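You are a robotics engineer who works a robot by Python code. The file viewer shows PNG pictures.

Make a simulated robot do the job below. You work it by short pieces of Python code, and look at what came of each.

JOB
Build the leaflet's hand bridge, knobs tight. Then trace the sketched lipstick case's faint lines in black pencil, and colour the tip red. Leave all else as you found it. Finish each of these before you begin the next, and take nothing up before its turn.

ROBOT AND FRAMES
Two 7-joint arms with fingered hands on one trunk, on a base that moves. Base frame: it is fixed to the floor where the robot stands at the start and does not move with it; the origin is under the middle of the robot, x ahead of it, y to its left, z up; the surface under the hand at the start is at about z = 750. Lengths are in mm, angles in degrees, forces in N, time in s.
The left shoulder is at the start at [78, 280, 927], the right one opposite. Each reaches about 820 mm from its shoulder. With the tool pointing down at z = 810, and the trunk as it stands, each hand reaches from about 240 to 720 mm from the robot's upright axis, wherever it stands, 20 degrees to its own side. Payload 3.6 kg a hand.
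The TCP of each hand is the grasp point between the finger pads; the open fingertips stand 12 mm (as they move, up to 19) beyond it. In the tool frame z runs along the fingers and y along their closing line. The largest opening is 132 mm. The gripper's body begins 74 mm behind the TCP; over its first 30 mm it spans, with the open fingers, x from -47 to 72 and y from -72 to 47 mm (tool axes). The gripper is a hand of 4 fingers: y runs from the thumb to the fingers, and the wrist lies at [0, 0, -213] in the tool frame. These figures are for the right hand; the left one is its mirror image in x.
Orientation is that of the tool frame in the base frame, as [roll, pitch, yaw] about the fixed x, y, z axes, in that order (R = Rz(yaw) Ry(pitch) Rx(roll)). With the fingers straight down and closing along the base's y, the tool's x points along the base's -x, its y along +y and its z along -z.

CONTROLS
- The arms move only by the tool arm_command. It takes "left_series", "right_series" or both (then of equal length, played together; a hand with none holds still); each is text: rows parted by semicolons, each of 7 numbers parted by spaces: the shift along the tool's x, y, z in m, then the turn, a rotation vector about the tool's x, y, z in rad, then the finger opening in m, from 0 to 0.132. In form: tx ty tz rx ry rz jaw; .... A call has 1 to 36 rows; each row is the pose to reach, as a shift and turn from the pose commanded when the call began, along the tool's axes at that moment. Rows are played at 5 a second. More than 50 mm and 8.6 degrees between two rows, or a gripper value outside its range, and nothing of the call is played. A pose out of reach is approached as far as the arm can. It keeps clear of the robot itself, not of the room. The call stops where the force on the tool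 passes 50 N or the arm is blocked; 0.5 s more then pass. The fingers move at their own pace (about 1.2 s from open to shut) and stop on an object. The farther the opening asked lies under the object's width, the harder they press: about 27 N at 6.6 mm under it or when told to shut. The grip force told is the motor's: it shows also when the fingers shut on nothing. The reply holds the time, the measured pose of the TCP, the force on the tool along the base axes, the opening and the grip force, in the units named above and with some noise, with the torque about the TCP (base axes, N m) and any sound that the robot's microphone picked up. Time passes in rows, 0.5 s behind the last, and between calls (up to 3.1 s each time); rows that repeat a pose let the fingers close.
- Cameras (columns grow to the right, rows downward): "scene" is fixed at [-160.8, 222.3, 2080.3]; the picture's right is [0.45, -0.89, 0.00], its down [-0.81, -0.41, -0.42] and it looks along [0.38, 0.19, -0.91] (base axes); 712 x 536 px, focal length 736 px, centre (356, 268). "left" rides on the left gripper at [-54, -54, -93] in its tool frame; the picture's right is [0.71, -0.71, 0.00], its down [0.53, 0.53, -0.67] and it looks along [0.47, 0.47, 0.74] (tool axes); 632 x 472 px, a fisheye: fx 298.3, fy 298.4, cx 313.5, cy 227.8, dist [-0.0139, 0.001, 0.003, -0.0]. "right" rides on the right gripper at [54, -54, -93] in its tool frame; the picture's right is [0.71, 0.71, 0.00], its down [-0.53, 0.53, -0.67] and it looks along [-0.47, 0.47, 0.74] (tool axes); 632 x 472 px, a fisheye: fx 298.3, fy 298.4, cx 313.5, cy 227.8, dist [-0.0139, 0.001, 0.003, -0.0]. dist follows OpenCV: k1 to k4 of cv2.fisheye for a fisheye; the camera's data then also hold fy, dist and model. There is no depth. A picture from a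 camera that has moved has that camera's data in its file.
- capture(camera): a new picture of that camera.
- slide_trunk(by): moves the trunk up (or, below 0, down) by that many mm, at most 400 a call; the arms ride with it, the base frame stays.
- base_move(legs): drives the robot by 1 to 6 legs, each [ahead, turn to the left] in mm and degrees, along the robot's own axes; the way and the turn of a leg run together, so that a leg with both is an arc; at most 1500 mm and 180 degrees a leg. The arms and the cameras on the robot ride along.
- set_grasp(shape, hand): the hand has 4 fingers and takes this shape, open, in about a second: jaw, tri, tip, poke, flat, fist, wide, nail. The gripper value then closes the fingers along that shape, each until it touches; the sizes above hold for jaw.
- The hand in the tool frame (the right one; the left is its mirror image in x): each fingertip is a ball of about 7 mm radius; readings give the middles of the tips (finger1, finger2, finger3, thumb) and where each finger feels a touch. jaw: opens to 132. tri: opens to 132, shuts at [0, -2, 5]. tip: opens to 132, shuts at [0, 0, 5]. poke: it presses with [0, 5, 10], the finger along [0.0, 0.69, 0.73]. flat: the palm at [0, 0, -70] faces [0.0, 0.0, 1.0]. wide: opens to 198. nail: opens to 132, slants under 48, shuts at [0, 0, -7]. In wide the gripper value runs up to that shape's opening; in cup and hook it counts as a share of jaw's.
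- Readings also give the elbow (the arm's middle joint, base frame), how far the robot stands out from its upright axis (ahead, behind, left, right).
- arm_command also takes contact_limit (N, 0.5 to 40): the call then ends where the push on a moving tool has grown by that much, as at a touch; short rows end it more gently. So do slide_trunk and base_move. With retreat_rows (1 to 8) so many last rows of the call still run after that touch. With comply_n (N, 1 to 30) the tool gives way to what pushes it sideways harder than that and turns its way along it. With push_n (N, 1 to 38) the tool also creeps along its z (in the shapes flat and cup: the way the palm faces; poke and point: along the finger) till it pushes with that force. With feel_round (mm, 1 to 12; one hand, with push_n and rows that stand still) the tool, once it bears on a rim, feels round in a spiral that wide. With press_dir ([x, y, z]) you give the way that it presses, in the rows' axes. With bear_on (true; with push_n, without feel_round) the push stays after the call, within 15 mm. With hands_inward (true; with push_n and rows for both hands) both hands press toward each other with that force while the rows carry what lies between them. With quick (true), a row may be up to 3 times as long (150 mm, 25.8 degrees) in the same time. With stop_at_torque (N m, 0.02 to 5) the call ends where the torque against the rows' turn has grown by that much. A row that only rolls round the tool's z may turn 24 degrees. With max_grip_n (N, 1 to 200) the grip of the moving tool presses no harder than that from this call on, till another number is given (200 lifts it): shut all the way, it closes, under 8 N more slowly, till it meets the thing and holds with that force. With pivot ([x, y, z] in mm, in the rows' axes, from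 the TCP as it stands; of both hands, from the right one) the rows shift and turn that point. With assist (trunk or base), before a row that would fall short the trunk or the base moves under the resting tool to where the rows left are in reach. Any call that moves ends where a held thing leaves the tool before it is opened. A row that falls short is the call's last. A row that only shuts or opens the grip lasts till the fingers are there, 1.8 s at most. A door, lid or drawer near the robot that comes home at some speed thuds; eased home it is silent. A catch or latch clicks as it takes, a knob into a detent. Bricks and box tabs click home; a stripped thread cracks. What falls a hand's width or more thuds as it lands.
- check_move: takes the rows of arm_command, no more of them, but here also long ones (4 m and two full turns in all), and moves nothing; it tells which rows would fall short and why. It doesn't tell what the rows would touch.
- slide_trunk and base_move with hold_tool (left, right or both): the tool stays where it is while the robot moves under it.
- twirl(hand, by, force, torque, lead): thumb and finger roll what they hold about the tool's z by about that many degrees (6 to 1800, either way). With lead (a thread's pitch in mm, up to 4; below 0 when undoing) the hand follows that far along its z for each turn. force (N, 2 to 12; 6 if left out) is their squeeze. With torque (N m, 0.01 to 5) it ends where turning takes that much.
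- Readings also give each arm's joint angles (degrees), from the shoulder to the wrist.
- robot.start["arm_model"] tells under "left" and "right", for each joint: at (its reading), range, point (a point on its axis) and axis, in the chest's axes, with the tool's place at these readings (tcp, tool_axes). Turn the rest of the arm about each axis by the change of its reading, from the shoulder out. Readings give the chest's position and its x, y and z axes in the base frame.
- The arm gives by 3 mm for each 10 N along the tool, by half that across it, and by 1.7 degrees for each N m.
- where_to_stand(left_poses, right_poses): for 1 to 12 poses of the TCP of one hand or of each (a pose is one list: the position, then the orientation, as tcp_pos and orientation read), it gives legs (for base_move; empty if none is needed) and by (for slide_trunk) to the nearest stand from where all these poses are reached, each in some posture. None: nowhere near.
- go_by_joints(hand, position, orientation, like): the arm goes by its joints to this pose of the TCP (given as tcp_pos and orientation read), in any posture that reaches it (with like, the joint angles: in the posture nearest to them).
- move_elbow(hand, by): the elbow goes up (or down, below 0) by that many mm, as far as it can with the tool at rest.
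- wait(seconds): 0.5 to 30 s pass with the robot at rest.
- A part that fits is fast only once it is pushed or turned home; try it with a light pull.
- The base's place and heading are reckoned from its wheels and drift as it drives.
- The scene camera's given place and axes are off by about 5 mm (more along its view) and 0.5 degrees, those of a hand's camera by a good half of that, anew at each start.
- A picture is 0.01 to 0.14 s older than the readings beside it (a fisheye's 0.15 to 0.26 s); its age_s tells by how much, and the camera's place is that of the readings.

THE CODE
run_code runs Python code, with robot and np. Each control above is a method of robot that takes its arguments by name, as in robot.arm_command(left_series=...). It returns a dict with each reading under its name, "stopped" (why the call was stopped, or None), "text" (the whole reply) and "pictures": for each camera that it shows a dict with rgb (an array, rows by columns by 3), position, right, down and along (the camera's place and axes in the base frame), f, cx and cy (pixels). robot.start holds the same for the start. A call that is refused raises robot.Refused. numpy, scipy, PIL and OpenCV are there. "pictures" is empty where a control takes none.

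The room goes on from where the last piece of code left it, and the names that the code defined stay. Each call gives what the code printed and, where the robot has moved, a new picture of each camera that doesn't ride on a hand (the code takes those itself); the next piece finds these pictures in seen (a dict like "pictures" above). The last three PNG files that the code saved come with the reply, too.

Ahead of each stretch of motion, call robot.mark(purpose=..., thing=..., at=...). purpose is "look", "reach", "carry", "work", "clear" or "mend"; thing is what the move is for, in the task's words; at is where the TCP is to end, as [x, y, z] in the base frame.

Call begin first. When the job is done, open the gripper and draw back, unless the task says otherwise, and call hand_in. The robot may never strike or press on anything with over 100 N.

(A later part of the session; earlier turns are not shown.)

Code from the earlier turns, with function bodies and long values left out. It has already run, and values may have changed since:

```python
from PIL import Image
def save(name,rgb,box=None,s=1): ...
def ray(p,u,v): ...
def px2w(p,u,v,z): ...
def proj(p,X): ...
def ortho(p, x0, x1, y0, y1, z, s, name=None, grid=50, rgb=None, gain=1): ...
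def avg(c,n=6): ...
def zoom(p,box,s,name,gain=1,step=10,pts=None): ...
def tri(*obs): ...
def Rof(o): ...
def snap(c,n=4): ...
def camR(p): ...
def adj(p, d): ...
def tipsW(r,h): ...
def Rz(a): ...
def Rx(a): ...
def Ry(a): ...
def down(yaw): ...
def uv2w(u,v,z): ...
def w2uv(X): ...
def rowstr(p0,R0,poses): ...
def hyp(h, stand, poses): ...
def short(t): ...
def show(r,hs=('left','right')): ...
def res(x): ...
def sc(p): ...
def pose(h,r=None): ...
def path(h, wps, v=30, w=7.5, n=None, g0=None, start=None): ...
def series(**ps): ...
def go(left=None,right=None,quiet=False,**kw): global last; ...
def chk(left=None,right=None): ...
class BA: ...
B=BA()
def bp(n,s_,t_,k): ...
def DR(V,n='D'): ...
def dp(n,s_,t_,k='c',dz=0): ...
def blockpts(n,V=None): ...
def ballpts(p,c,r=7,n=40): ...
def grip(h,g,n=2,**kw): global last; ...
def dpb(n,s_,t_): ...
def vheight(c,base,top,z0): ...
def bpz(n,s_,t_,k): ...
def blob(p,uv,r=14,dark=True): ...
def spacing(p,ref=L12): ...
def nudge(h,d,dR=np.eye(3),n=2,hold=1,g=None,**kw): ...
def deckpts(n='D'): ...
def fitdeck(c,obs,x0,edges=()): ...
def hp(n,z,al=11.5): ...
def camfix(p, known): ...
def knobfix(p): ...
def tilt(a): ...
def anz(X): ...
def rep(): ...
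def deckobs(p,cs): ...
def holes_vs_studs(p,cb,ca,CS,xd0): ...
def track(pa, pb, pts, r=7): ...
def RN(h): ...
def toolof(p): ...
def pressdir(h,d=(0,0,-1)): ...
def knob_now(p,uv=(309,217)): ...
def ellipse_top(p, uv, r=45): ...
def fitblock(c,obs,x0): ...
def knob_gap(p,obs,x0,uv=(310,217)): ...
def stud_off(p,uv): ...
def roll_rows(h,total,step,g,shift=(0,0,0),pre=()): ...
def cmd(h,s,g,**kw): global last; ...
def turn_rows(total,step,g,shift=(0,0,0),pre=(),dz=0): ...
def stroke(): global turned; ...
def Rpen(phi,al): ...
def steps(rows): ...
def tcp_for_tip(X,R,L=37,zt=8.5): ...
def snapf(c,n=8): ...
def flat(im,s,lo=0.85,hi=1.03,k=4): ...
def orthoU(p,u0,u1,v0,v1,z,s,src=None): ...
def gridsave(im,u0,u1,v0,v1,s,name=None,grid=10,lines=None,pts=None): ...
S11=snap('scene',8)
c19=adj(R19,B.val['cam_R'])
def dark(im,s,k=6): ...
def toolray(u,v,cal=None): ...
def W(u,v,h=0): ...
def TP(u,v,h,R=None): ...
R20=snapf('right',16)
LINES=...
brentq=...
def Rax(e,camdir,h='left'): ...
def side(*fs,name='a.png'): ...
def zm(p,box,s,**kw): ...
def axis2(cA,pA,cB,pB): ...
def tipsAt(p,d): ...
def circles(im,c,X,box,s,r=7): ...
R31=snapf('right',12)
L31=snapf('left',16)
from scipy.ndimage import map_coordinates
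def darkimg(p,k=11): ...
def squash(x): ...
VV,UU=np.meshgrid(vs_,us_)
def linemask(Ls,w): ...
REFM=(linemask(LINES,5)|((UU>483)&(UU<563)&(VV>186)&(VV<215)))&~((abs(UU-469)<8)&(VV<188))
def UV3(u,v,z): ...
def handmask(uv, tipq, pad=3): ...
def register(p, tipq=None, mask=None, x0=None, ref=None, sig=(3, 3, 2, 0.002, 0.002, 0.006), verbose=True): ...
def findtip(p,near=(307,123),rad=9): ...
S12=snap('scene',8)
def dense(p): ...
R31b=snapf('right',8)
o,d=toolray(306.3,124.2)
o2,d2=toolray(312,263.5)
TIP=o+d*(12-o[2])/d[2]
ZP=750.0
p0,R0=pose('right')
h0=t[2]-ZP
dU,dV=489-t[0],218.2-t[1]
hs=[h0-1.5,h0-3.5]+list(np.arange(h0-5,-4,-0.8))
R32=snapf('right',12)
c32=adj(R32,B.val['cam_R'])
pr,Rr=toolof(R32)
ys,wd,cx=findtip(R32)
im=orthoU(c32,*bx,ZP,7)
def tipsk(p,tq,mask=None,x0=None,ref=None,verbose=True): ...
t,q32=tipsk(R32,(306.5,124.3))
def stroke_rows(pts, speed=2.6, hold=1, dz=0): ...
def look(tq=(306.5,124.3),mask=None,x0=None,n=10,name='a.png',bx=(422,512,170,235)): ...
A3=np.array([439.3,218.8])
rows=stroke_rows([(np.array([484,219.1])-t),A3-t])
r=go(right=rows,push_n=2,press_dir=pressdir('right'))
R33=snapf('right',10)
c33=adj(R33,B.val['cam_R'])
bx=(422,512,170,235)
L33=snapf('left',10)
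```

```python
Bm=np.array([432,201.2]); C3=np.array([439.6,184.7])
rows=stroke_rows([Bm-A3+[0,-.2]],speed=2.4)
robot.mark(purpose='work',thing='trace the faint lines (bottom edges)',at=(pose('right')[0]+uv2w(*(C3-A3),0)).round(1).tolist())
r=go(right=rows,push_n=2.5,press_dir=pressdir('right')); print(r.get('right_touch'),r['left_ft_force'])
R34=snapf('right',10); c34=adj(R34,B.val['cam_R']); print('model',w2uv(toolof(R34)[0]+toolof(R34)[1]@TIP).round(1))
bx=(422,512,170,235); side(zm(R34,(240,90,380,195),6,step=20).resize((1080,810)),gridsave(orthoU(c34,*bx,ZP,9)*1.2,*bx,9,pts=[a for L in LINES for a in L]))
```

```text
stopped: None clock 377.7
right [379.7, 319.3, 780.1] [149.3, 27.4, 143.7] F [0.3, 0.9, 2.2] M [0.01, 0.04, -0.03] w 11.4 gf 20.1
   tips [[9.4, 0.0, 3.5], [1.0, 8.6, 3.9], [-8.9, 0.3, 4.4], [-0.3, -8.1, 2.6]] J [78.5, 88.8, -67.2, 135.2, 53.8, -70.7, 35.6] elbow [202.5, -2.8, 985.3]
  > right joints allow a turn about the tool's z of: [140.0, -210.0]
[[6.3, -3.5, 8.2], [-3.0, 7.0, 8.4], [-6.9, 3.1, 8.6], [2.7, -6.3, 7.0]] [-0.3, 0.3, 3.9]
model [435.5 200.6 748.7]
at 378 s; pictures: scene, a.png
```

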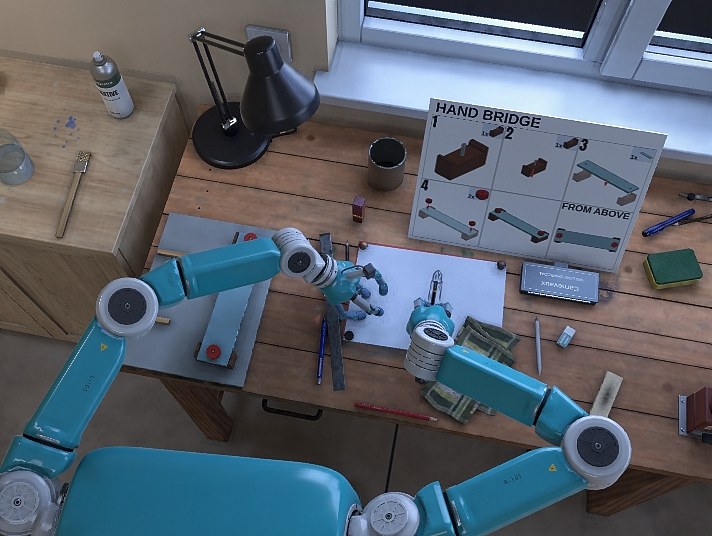

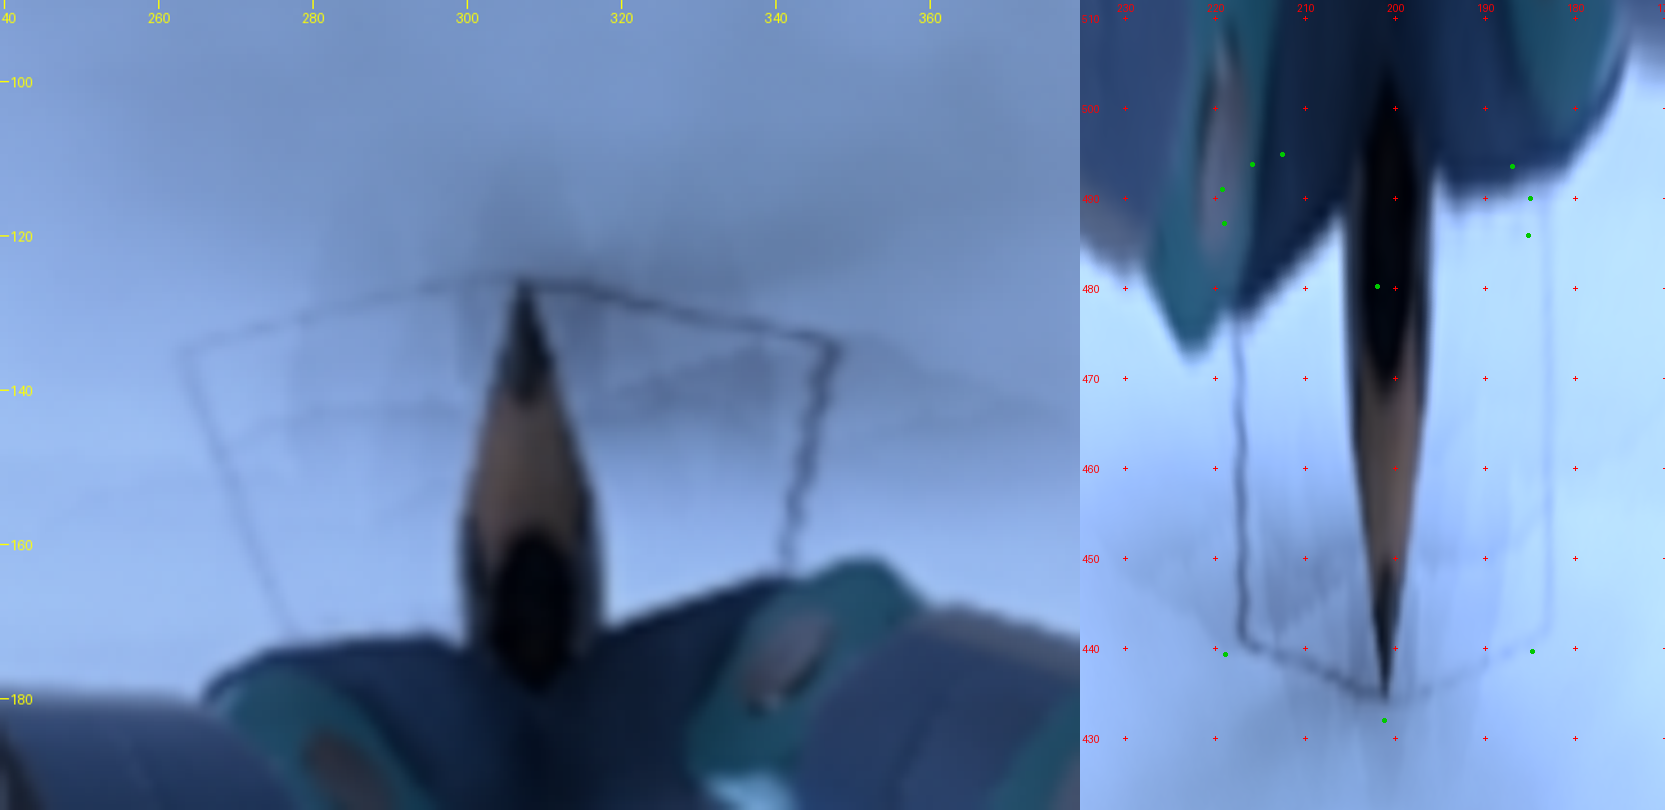

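```python
d0=np.array([-0.7,-1.5])
rows=stroke_rows([d0,d0+C3-Bm+[0,0.3]],speed=2.4)
r=go(right=rows,push_n=3.5,press_dir=pressdir('right')); print(r.get('right_touch'),r['left_ft_force'])
R35=snapf('right',10); c35=adj(R35,B.val['cam_R']); print('model',w2uv(toolof(R35)[0]+toolof(R35)[1]@TIP).round(1))
bx=(422,492,170,235); side(zm(R35,(280,100,410,185),6,step=20).resize((963,630)),gridsave(orthoU(c35,*bx,ZP,9)*1.2,*bx,9,pts=[a for L in LINES for a in L]))
def prof(c,a,b,half=3,n=40):
    # darkness across a line from a to b (u,v), per station: centre offset and width times contrast
    a=np.array(a,float); b=np.array(b,float); t=(b-a)/np.linalg.norm(b-a); nn=np.array([-t[1],t[0]]); s_=np.arange(-half,half+.01,.1)
    P=a+(b-a)*np.linspace(0,1,n)[:,None,None]+nn*s_[None,:,None]; uv=proj(c,UV3(P[...,0],P[...,1],ZP))
    g=map_coordinates(c['f32'].mean(-1),[uv[...,1],uv[...,0]],order=3); bg=g[:,:6].mean(1)[:,None]+(g[:,-6:].mean(1)-g[:,:6].mean(1))[:,None]*np.linspace(0,1,len(s_))
    dk=1-g/bg; return s_[dk.argmax(1)],dk.max(1),dk.sum(1)*.1
for nm,c,a,b in (('left 2N',c34,(445,217),(470,217.3)),('faint',c34,(445,182.8),(470,182.8)),('bl 2.5N',c34,(436,206),(439.5,214))):
    o_,m_,w_=prof(c,a,b); print(nm,np.median(m_).round(2),np.median(w_).round(2),o_.std().round(2))
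```

```text
stopped: None clock 380.4
right [391.5, 304.3, 779.4] [149.4, 27.1, 143.8] F [-1.4, 0.6, 3.0] M [0.05, 0.06, -0.01] w 11.5 gf 19.7
   tips [[9.4, 0.0, 3.5], [1.0, 8.6, 3.9], [-8.9, 0.3, 4.4], [-0.3, -6.9, 2.1]] J [77.2, 91.6, -67.1, 133.5, 54.8, -67.0, 32.7] elbow [190.0, -8.8, 990.5]
  > right joints allow a turn about the tool's z of: [190.0, -210.0]
[[6.2, -3.2, 8.2], [-3.4, 7.3, 8.3], [-7.7, 2.9, 9.4], [2.3, -6.3, 6.1]] [0.6, -0.6, 3.1]
model [442.1 181.9 746.9]
left 2N 0.26 0.29 0.11
faint 0.07 0.09 0.09
bl 2.5N 0.17 0.29 0.18
at 381 s; pictures: scene, a.png
```

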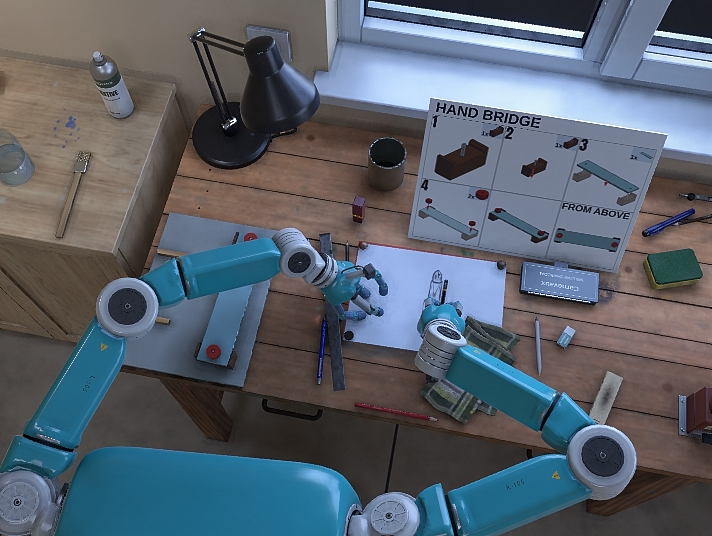

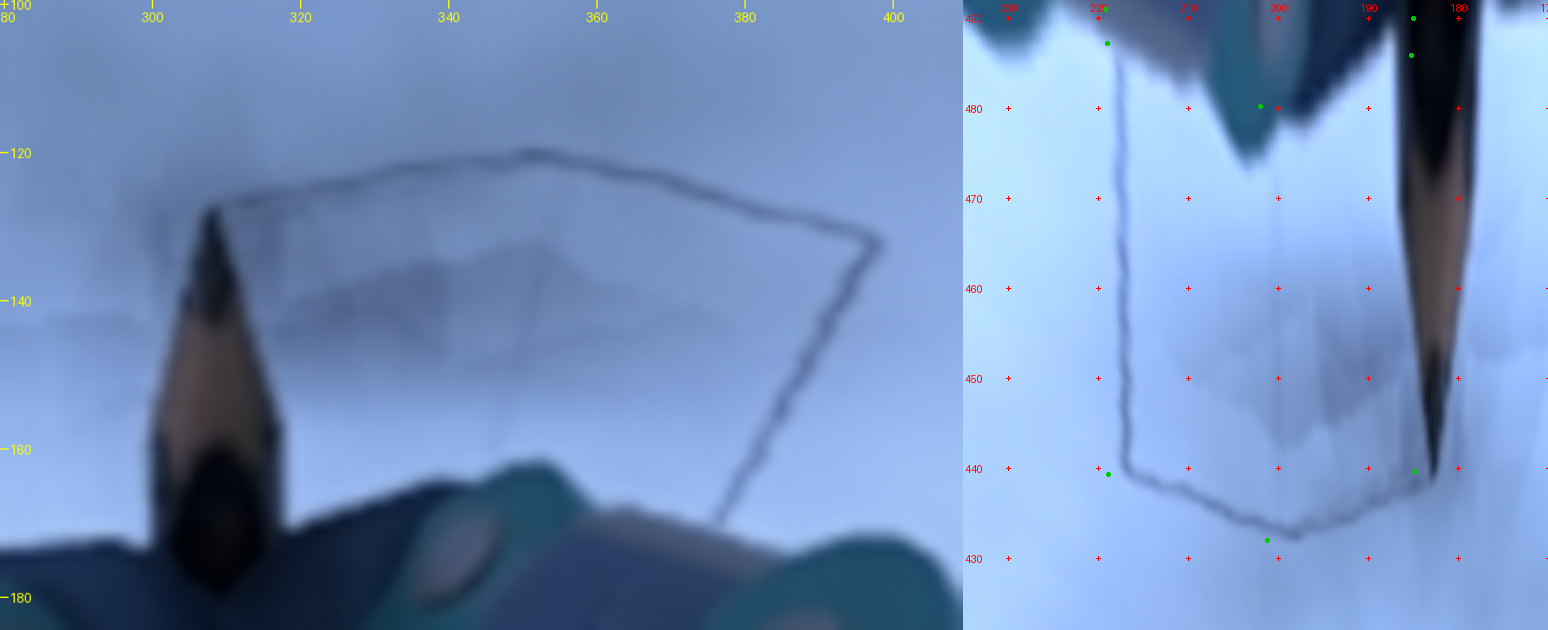

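```python
rows=stroke_rows([(4,0.9),(47.5,1.3)],speed=2.6)
robot.mark(purpose='work',thing='trace the faint lines (right edge)',at=rows[-1][0].round(1).tolist())
r=go(right=rows,push_n=2,press_dir=pressdir('right')); print(r.get('right_touch'),r['left_ft_force'])
R36=snapf('right',10)
def tiprow(p,near=(307,125)):
    # apex of the dark lead: fit the cone's width over rows below it
    g=p['f32'].mean(-1); x0,y0=near; ys=np.arange(y0+6,y0+13); W_=[];C_=[]
    for y in ys:
        row=g[y,x0-9:x0+10]; bg=np.linspace(row[:3].mean(),row[-3:].mean(),19); dk=np.clip((bg-row)/(bg-row.min()+1e-6),0,1); dk[dk<.25]=0
        W_.append(dk.sum()); C_.append((dk*np.arange(x0-9,x0+10)).sum()/dk.sum())
    return np.polyfit(ys,W_,1),np.mean(C_)
zm(R36,(295,112,325,140),20,step=2).save('b.png')
mk=REFM&~linemask([LINES[0][2:7]],5)|((UU>487)&(UU<563)&(VV>186)&(VV<215))
q=register(R36,(307,125),mask=mk); bx=(422,512,170,235); t=w2uv(px2w(q,307,125.5,ZP))[:2]; print(t)
side(zm(R36,(280,20,420,185),4.9,step=20).resize((687,810)),gridsave(orthoU(q,*bx,ZP,9)*1.2,*bx,9,pts=[a for L in LINES for a in L]))
```

```text
stopped: None clock 385.0
right [436.7, 318.8, 779.2] [149.4, 27.3, 143.9] F [-0.5, 0.0, 1.1] M [-0.01, 0.03, 0.0] w 11.4 gf 19.9
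   tips [[9.4, 0.0, 3.5], [1.0, 8.6, 3.9], [-8.9, 0.3, 4.4], [0.1, -7.4, 3.6]] J [78.2, 85.9, -67.0, 122.9, 56.3, -65.8, 26.6] elbow [215.0, 11.7, 979.5]
  > right joints allow a turn about the tool's z of: [210.0, -210.0]
[[6.2, -3.4, 8.1], [-2.8, 6.1, 8.6], [-7.8, 3.5, 9.7], [2.4, -5.3, 5.7]] [-0.2, 0.9, 4.5]
reg [-1.82  1.08  0.58] [ 0.01 -0.04  0.38] ncc 0.83
[483.32 185.16]
at 385 s; pictures: scene, b.png, a.png
```

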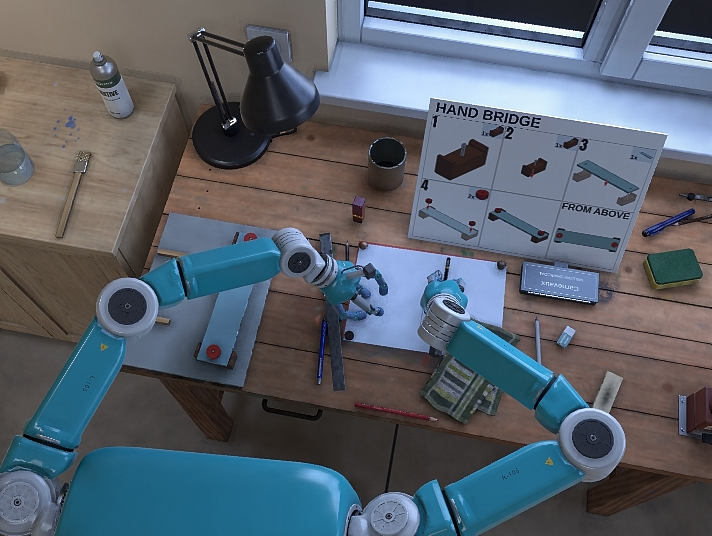

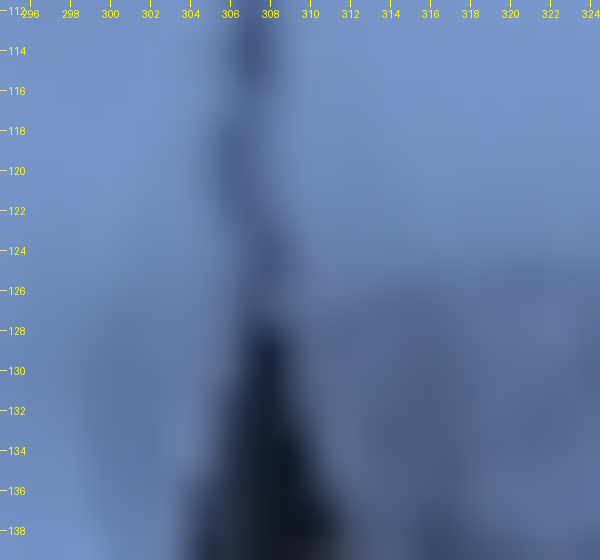

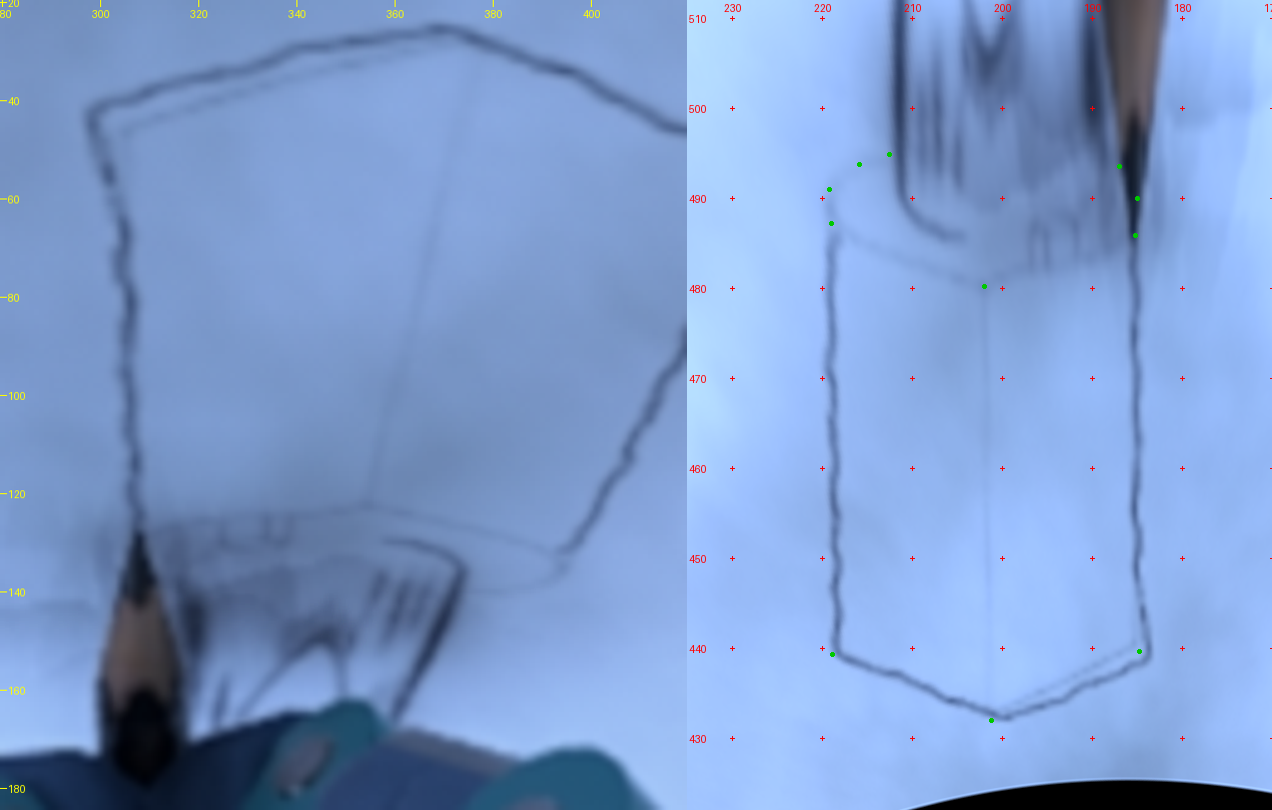

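```python
bx=(474,502,180,224); s=14
def enh(q,lo=.88,k=5): return gridsave(flat(orthoU(q,*bx,ZP,s),s,lo,1.01,k),*bx,s,grid=5,pts=[a for L in LINES for a in L])
q20=register(R20,(307.2,117)); q31=register(R31,(306,123.5))
c19z=dict(c19); c19z['position']=np.array(c19['position'])-[0,0,1]
q36=q
Image.fromarray(np.vstack([np.hstack([np.array(enh(c19z)),np.array(enh(q20))]),np.hstack([np.array(enh(q32)),np.array(enh(q36))])])).save('a.png')
l33=adj(L33,B.val['cam_L']); im=orthoU(l33,*bx,ZP,s); gridsave(flat(im,s,.88,1.01,5),*bx,s,'b.png',grid=5)
```

```text
reg [-0.9   0.26  0.66] [0.02 0.1  0.18] ncc 0.97
reg [-7.04  1.29 -0.43] [-0.1  -0.34  0.1 ] ncc 0.91
at 385 s; pictures: a.png, b.png
```

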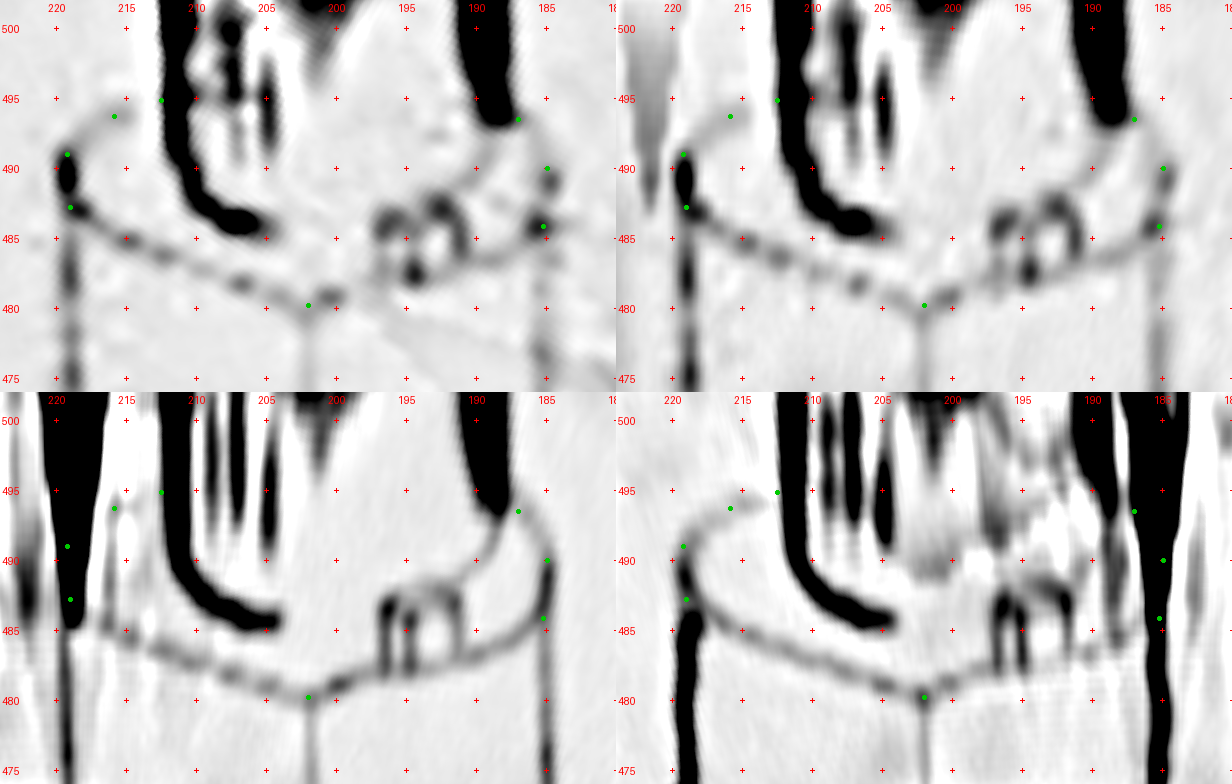

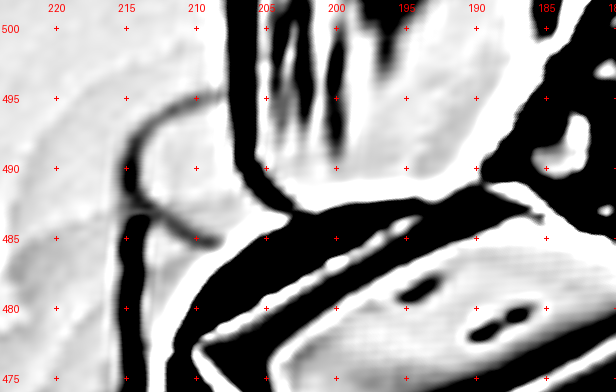

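```python
LAM=1.1; LEAD=np.array([LAM,0.])
def draw_rows(t,pts,speed=2.0,lead0=None,hold=1,lam=None):
    # t: the point's present place in the sketch; the hand leads it by lam along the way
    global LEAD
    lam=LAM if lam is None else lam
    p0,R0=pose('right'); P=np.vstack([t,pts]); c0=P[0]+(LEAD if lead0 is None else lead0); prev=c0; cmdp=[]
    for a,b in zip(P,P[1:]):
        L=np.linalg.norm(b-a); e_=(b-a)/L
        if np.linalg.norm(a+lam*e_-prev)>0.7: cmdp.append(a+lam*e_)
        n=max(1,int(np.ceil(L/speed)))
        cmdp+=[a+(b-a)*(i+1)/n+lam*e_ for i in range(n)]; prev=cmdp[-1]
    LEAD=lam*e_
    rows=[(p0+uv2w(*(c-c0),0),R0,0) for c in cmdp]
    return rows+[rows[-1]]*hold
TQ=(307.8,127.5)
def look(mask,bx=(462,512,172,232),n=10,tq=None,extra=(),name='a.png'):
    tq=tq or TQ; p=snapf('right',n); q=register(p,tq,mask=mask,x0=[-2,1.2,.6,0,0,.004]); t=w2uv(px2w(q,tq[0],tq[1]+.5,ZP))[:2]
    print('tip in the sketch',t.round(1),'| model',w2uv(toolof(p)[0]+toolof(p)[1]@TIP).round(1))
    s=min(13,int(700/(bx[1]-bx[0]))); A=gridsave(orthoU(q,*bx,ZP,s)*1.25,*bx,s,grid=5,pts=[t]+list(extra)+[a for L in LINES for a in L])
    Z=zm(p,(278,100,338,160),A.height/60+.01,step=10,gain=1.2).resize((A.height,A.height)); side(Z,A,name=name); return p,q,t
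t=np.array([485.3,185.2])
rows=draw_rows(t,[(484.0,188),(483.1,191),(481.7,196.6)])
robot.mark(purpose='work',thing='trace the faint lines (rim)',at=rows[-1][0].round(1).tolist())
r=go(right=rows,push_n=2,press_dir=pressdir('right'))
MK=REFM&~linemask([[(486,219),(439.3,218.8),(432,201.2),(439.6,184.7),(486,185),(481.7,196.6)]],5)
R37,q37,t=look(MK)
```

```text
stopped: None clock 387.1
right [428.9, 328.7, 779.6] [149.4, 27.4, 143.9] F [0.4, -0.8, 1.5] M [-0.02, 0.04, 0.02] w 11.5 gf 20.2
   tips [[8.2, 0.1, 2.4], [1.0, 8.6, 3.9], [-8.9, 0.3, 4.4], [0.1, -7.4, 3.6]] J [78.6, 84.3, -66.8, 124.2, 55.4, -68.0, 28.6] elbow [215.2, 14.7, 976.8]
  > right joints allow a turn about the tool's z of: [200.0, -210.0]
reg [-2.14 -0.05  2.02] [ 0.04 -0.01  0.3 ] ncc 0.85
tip in the sketch [481.9 196.8] | model [484.2 195.7 746.2]
at 387 s; pictures: scene, a.png
```

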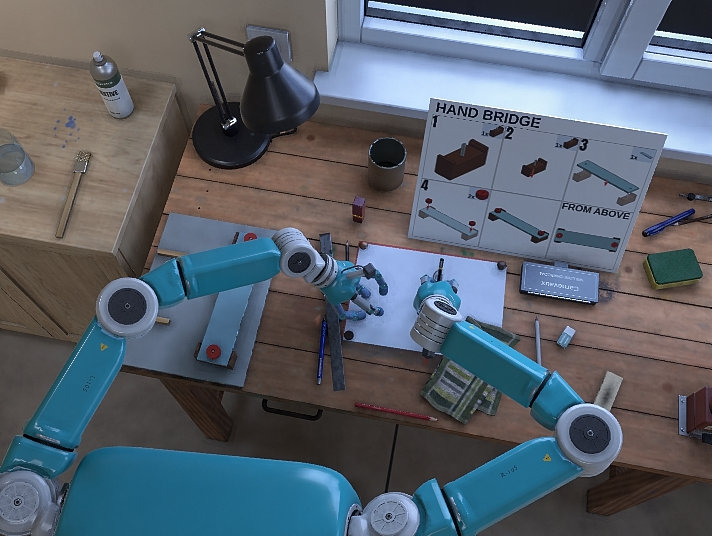

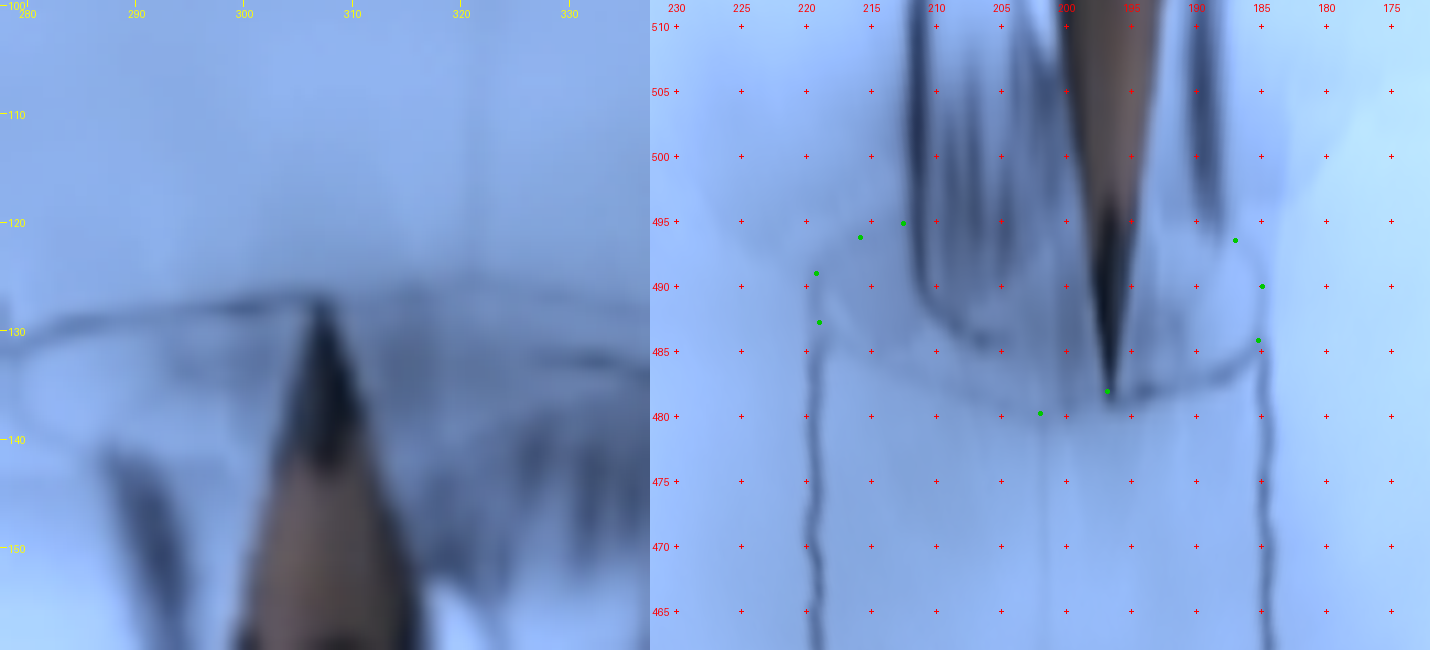

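```python
TQ=(307.6,126.7); t=np.array([481.3,196.7])
loop=[(486.3,196.6),(487.4,192.5),(489.8,189.7),(493.3,188.2),(493.2,186.7),(490,184.9),(485.3,185.2)]
rows=draw_rows(t,loop,speed=1.9)
robot.mark(purpose='work',thing='trace the faint lines (rim, right corner)',at=rows[-1][0].round(1).tolist())
r=go(right=rows,push_n=2,press_dir=pressdir('right'))
MK=MK&~linemask([[tuple(t)]+loop],3.5)
R38,q38,t=look(MK,extra=loop)
```

```text
stopped: None clock 392.0
right [434.8, 318.2, 779.7] [149.3, 27.4, 143.8] F [0.7, 0.7, 1.1] M [0.0, 0.01, -0.05] w 11.4 gf 19.9
   tips [[8.2, 0.1, 2.4], [1.0, 8.6, 3.9], [-8.9, 0.3, 4.4], [0.1, -7.4, 3.6]] J [77.6, 86.1, -66.3, 123.5, 56.0, -66.0, 26.8] elbow [210.7, 7.9, 979.1]
  > right joints allow a turn about the tool's z of: [210.0, -210.0]
reg [ 0.02  1.56 -1.3 ] [ 0.03 -0.06  0.23] ncc 0.83
tip in the sketch [484.7 186. ] | model [488.7 183.4 747.8]
at 392 s; pictures: scene, a.png
```

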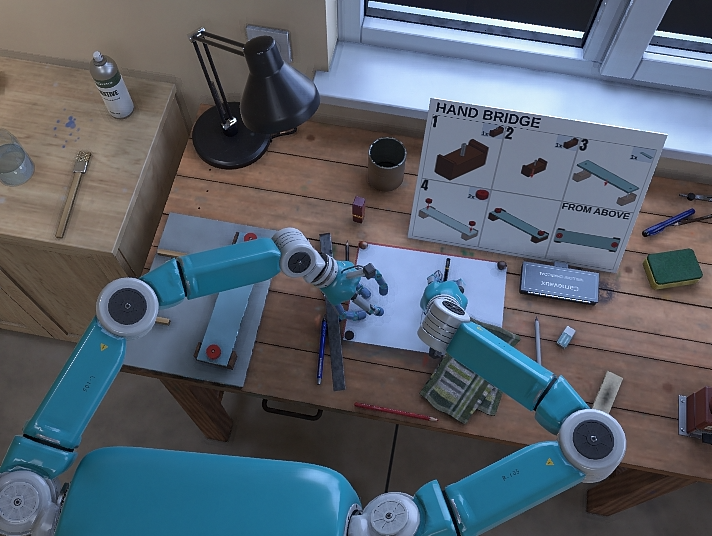

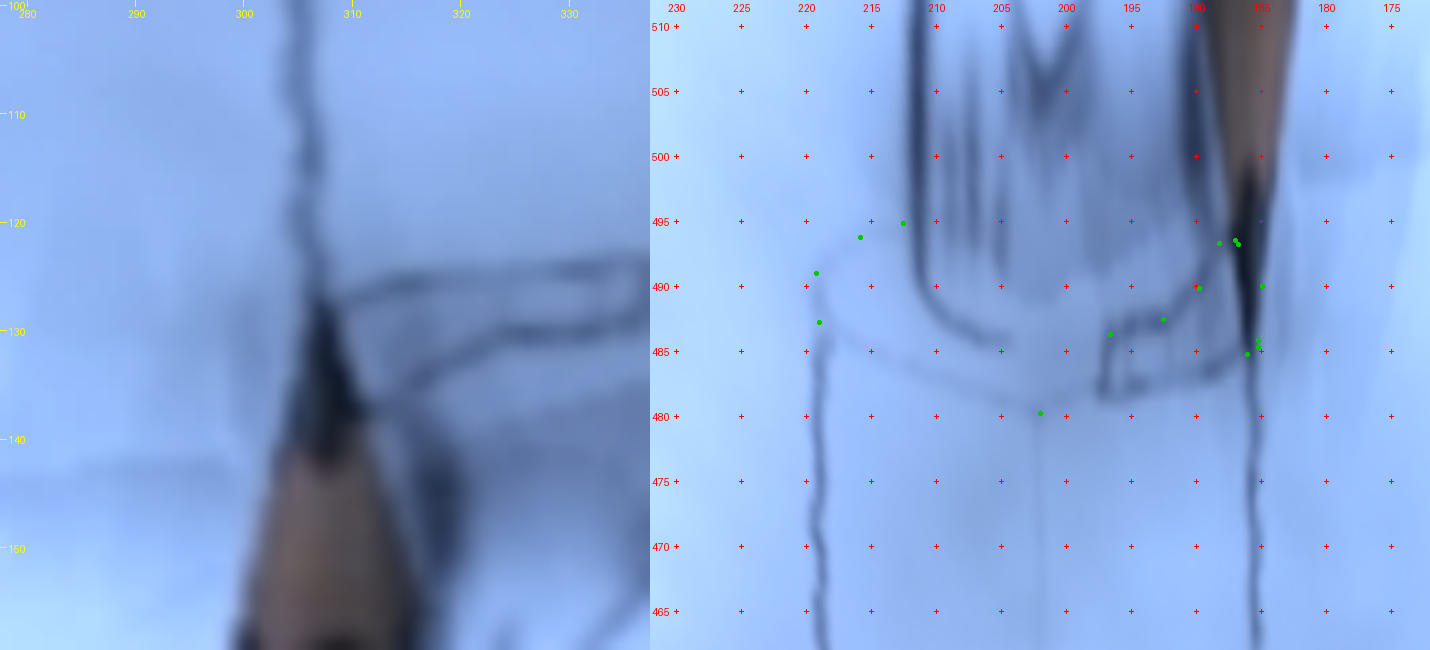

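```python
def hop_rows(t,tgt,h=9,up=0.6,v=9):
    global LEAD
    p0,R0=pose('right'); tgt=np.array(tgt,float); e_=(tgt-t)/np.linalg.norm(tgt-t); d=uv2w(*(tgt+0.5*e_-(t+LEAD)),0); LEAD=np.zeros(2)
    rows=[(p0+[0,0,z],R0,0) for z in (2.5,6)]
    n=max(2,int(np.ceil(np.linalg.norm(d)/v))+1)
    for i in range(n):
        k=(1-np.cos(np.pi*(i+1)/n))/2; rows.append((p0+d*k+[0,0,h if i<n-1 else h-1.5],R0,0))
    rows+=[(p0+d+[0,0,z],R0,0) for z in (5,3,1.7,up,up)]
    return rows
t=np.array([484.8,185.7])
rows=hop_rows(t,(494.3,212.8))
robot.mark(purpose='work',thing='trace the faint lines (rim, left part)',at=rows[-1][0].round(1).tolist())
r=go(right=rows); print(r.get('right_touch'))
R39,q39,t=look(MK)
```

```text
stopped: None clock 394.8
right [436.7, 346.4, 779.5] [149.3, 27.4, 143.8] F [0.6, 0.8, 0.5] M [0.01, 0.01, 0.01] w 11.4 gf 19.9
   tips [[9.0, 0.8, 3.2], [1.0, 8.6, 3.9], [-8.9, 0.3, 4.4], [0.1, -7.4, 3.6]] J [79.2, 80.3, -66.1, 121.3, 54.9, -69.9, 28.3] elbow [230.6, 30.0, 971.0]
  > right joints allow a turn about the tool's z of: [240.0, -210.0]
[[6.2, -3.7, 8.7], [-3.2, 6.8, 8.1], [-6.7, 2.5, 8.9], [3.3, -6.0, 6.0]]
reg [-1.04  0.14 -0.32] [0.03 0.02 0.43] ncc 0.93
tip in the sketch [495.7 213.1] | model [497.9 211.6 748.4]
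at 395 s; pictures: scene, a.png
```

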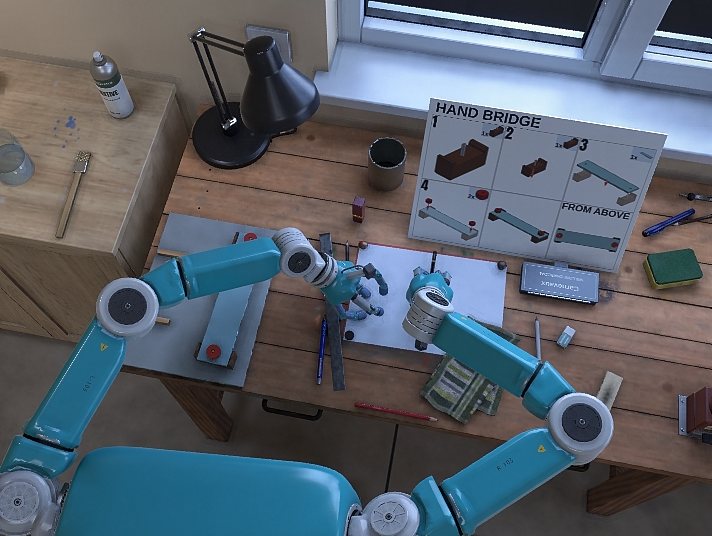

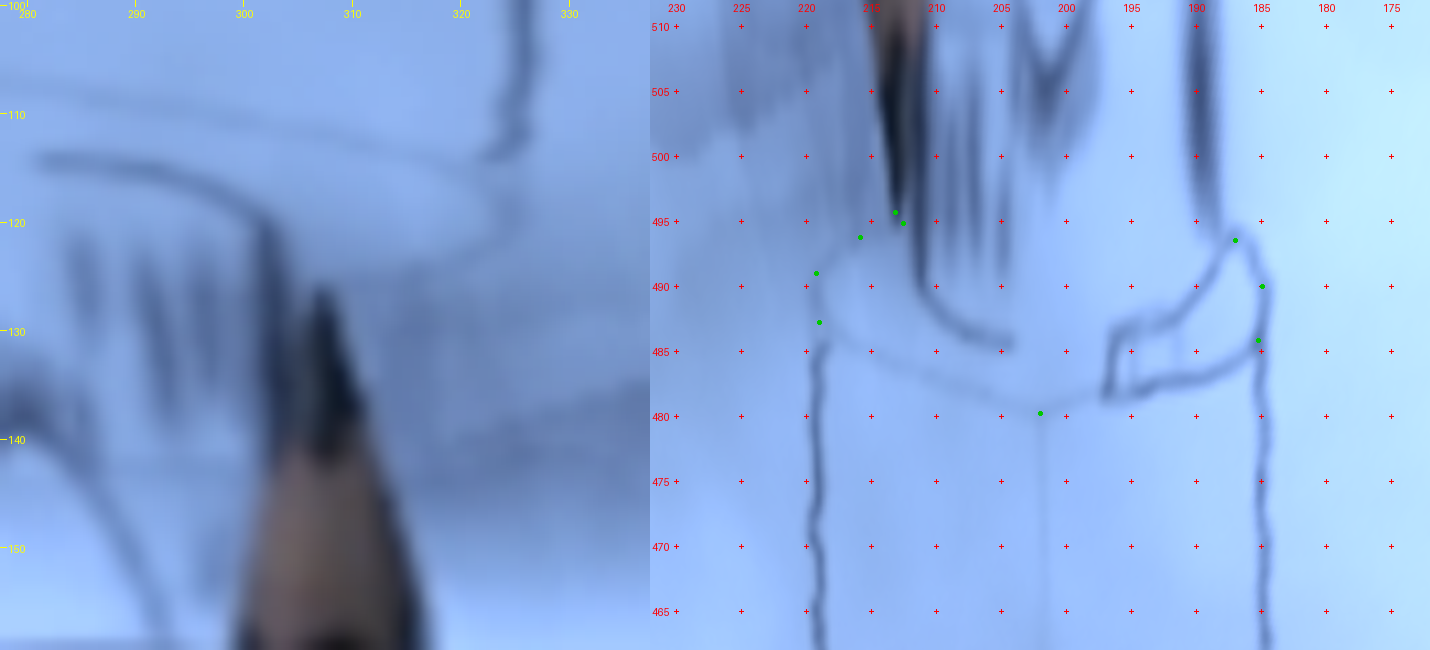

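```python
t=np.array([494.7,213.1]); LEAD=np.array([0.1,0.4])
rim=[(493.6,215.9),(491.2,218.9),(486.6,219.0),(484.7,215),(480.2,202),(481.5,197)]
rows=draw_rows(t,rim,speed=2.0); rows=[(*pose('right'),0)]*2+rows
robot.mark(purpose='work',thing='trace the faint lines (rim, left part)',at=rows[-1][0].round(1).tolist())
r=go(right=rows,push_n=2,press_dir=pressdir('right'))
MK=MK&~linemask([[tuple(t)]+rim],3.5)
R40,q40,t=look(MK,extra=rim)
```

```text
stopped: None clock 400.2
right [430.4, 328.3, 778.2] [149.2, 27.4, 143.7] F [0.7, 1.7, 3.2] M [0.03, 0.02, -0.01] w 11.4 gf 19.9
   tips [[9.0, 0.8, 3.2], [1.0, 8.6, 3.9], [-8.9, 0.3, 4.4], [0.1, -7.4, 3.6]] J [77.2, 84.4, -65.2, 124.2, 55.3, -68.1, 28.1] elbow [214.9, 12.0, 974.7]
  > right joints allow a turn about the tool's z of: [200.0, -210.0]
reg [-1.27  1.18  0.72] [-0.01  0.06  0.31] ncc 0.86
tip in the sketch [482.7 196.2] | model [484.3 194.  748. ]
at 400 s; pictures: scene, a.png
```

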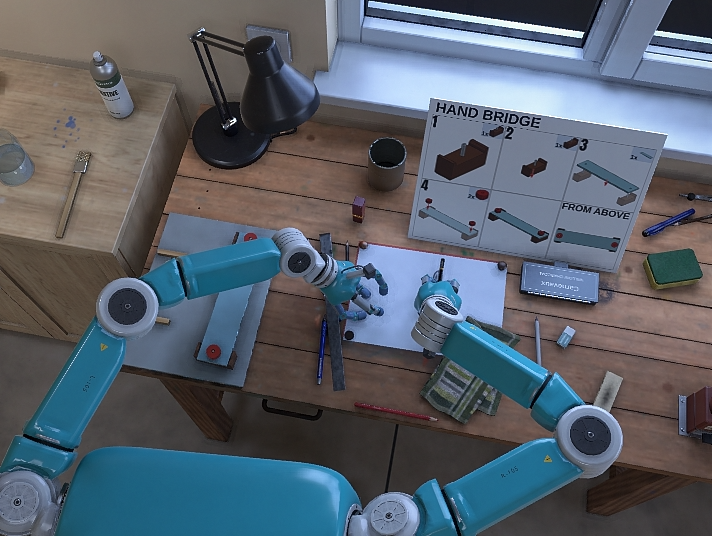

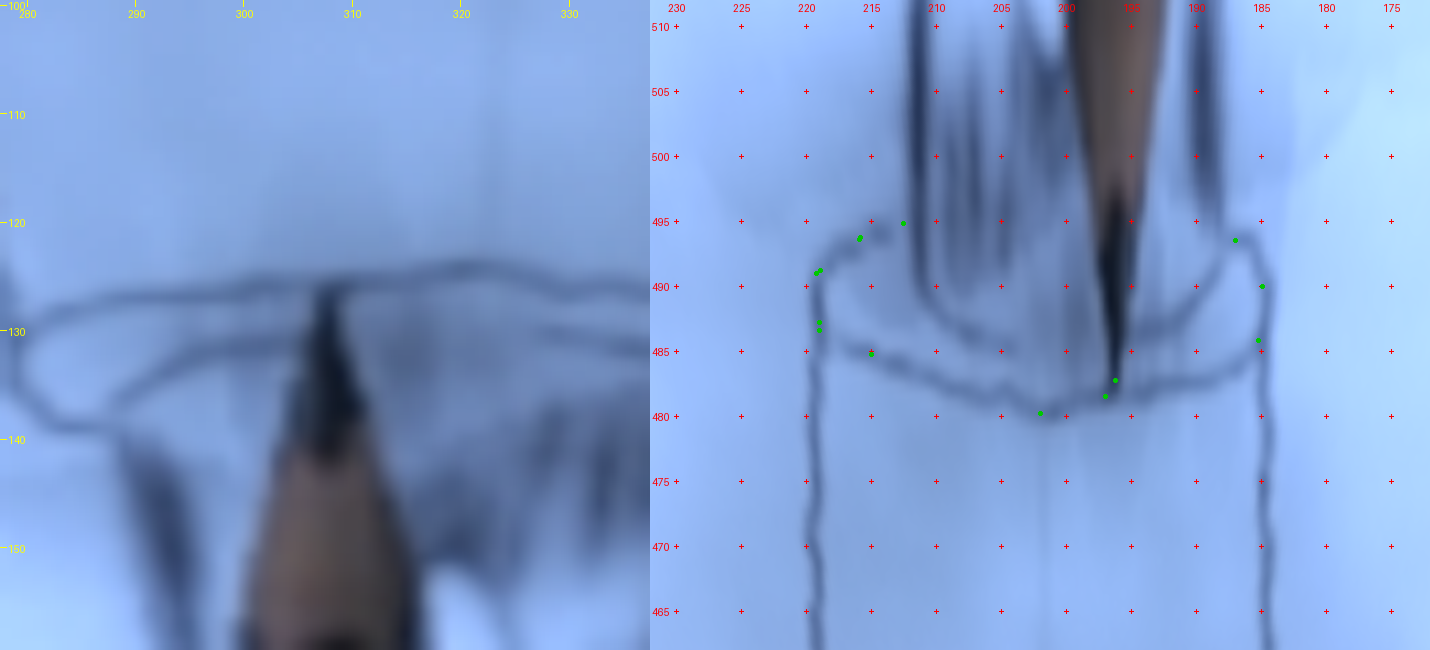

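```python
t=np.array([481.7,196.2])
rows=draw_rows(t,[(480.2,201.8),(432.6,201.2)],speed=2.4)
robot.mark(purpose='work',thing='trace the faint lines (middle edge)',at=rows[-1][0].round(1).tolist())
r=go(right=rows,push_n=2,press_dir=pressdir('right'))
R41=snapf('right',10); c41=adj(R41,B.val['cam_R']); print('model',w2uv(toolof(R41)[0]+toolof(R41)[1]@TIP).round(1))
bx=(425,475,175,228); side(zm(R41,(255,105,360,180),8.7,step=10).resize((910,650)),gridsave(orthoU(c41,*bx,ZP,13)*1.2,*bx,13,grid=5))
```

```text
stopped: None clock 405.7
right [378.6, 319.2, 778.0] [149.2, 27.4, 143.7] F [0.7, 0.3, 4.0] M [-0.04, 0.05, -0.02] w 11.5 gf 20.2
   tips [[7.5, 1.0, 3.6], [1.0, 8.6, 3.9], [-8.9, 0.3, 4.4], [0.1, -7.4, 3.6]] J [75.4, 88.3, -63.8, 135.3, 53.6, -71.6, 35.0] elbow [202.3, -2.5, 978.6]
  > right joints allow a turn about the tool's z of: [180.0, -210.0]
model [435.4 199.6 746.9]
at 406 s; pictures: scene, a.png
```

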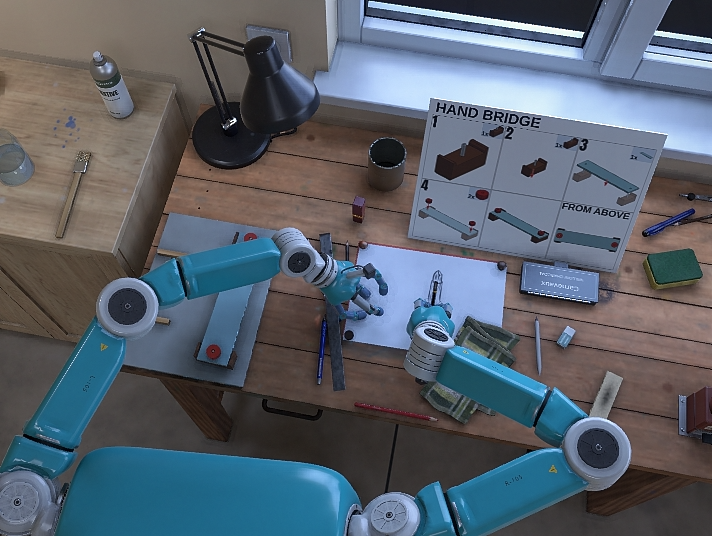

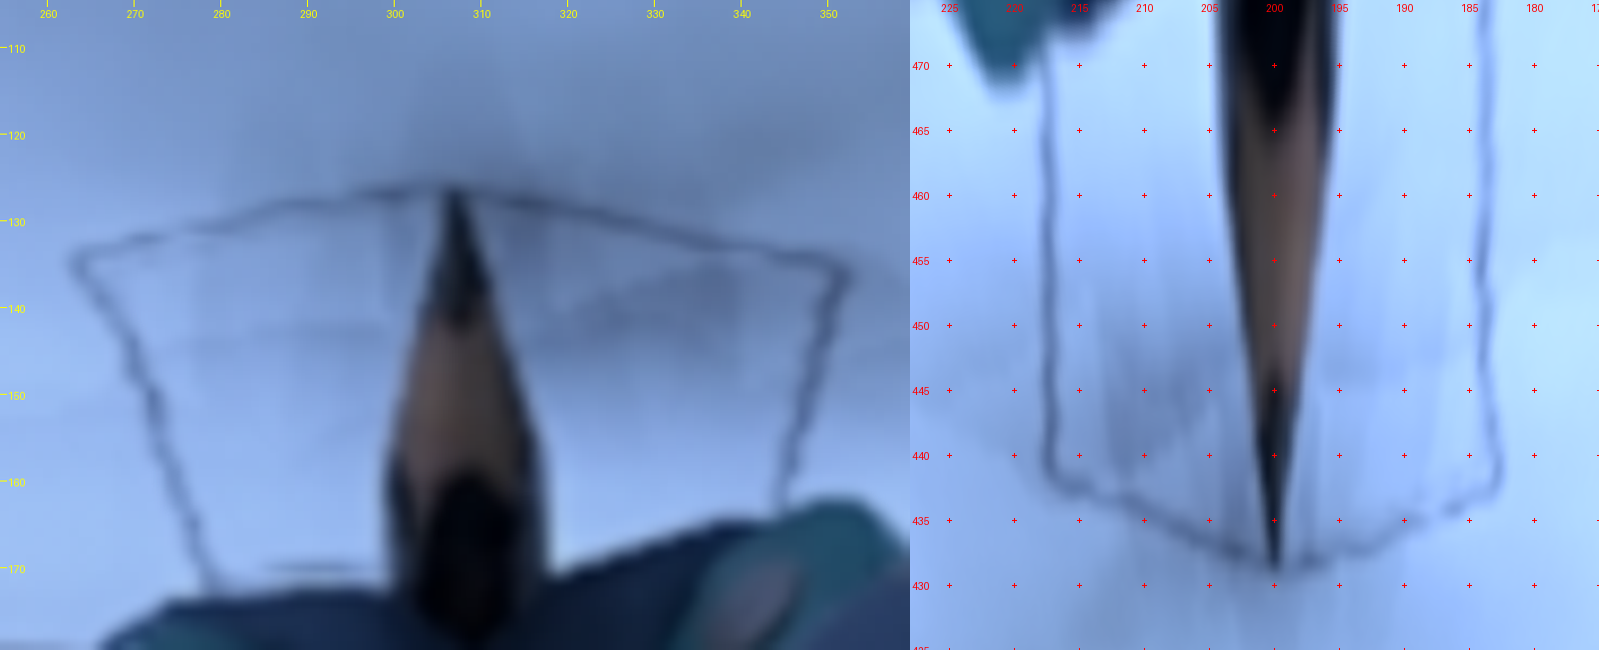

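```python
t=np.array([0.,0.]); LEAD=np.array([-1.3,0.])
rows=draw_rows(t,[(7.5,-15.6),(13.5,-15.9)],speed=2.2,lam=1.2)
robot.mark(purpose='work',thing='trace the faint lines (bottom-right edge)',at=rows[-1][0].round(1).tolist())
r=go(right=rows,push_n=1.3,press_dir=pressdir('right'))
R42=snapf('right',10); c42=adj(R42,B.val['cam_R']); print('model',w2uv(toolof(R42)[0]+toolof(R42)[1]@TIP).round(1))
bx=(425,475,175,228); side(zm(R42,(295,100,400,175),8.7,step=10).resize((910,650)),gridsave(orthoU(c42,*bx,ZP,13)*1.2,*bx,13,grid=5))
```

```text
stopped: None clock 408.7
right [399.1, 308.6, 778.6] [149.3, 27.4, 143.8] F [-0.1, 0.1, 2.6] M [-0.03, 0.07, 0.03] w 11.4 gf 20.1
   tips [[7.5, 1.0, 3.6], [1.0, 8.6, 3.9], [-8.9, 0.3, 4.4], [0.1, -7.4, 3.6]] J [74.6, 89.8, -63.7, 131.6, 54.9, -68.1, 31.0] elbow [196.3, -4.6, 985.0]
  > right joints allow a turn about the tool's z of: [190.0, -210.0]
model [451.1 184.8 748.5]
at 409 s; pictures: scene, a.png
```

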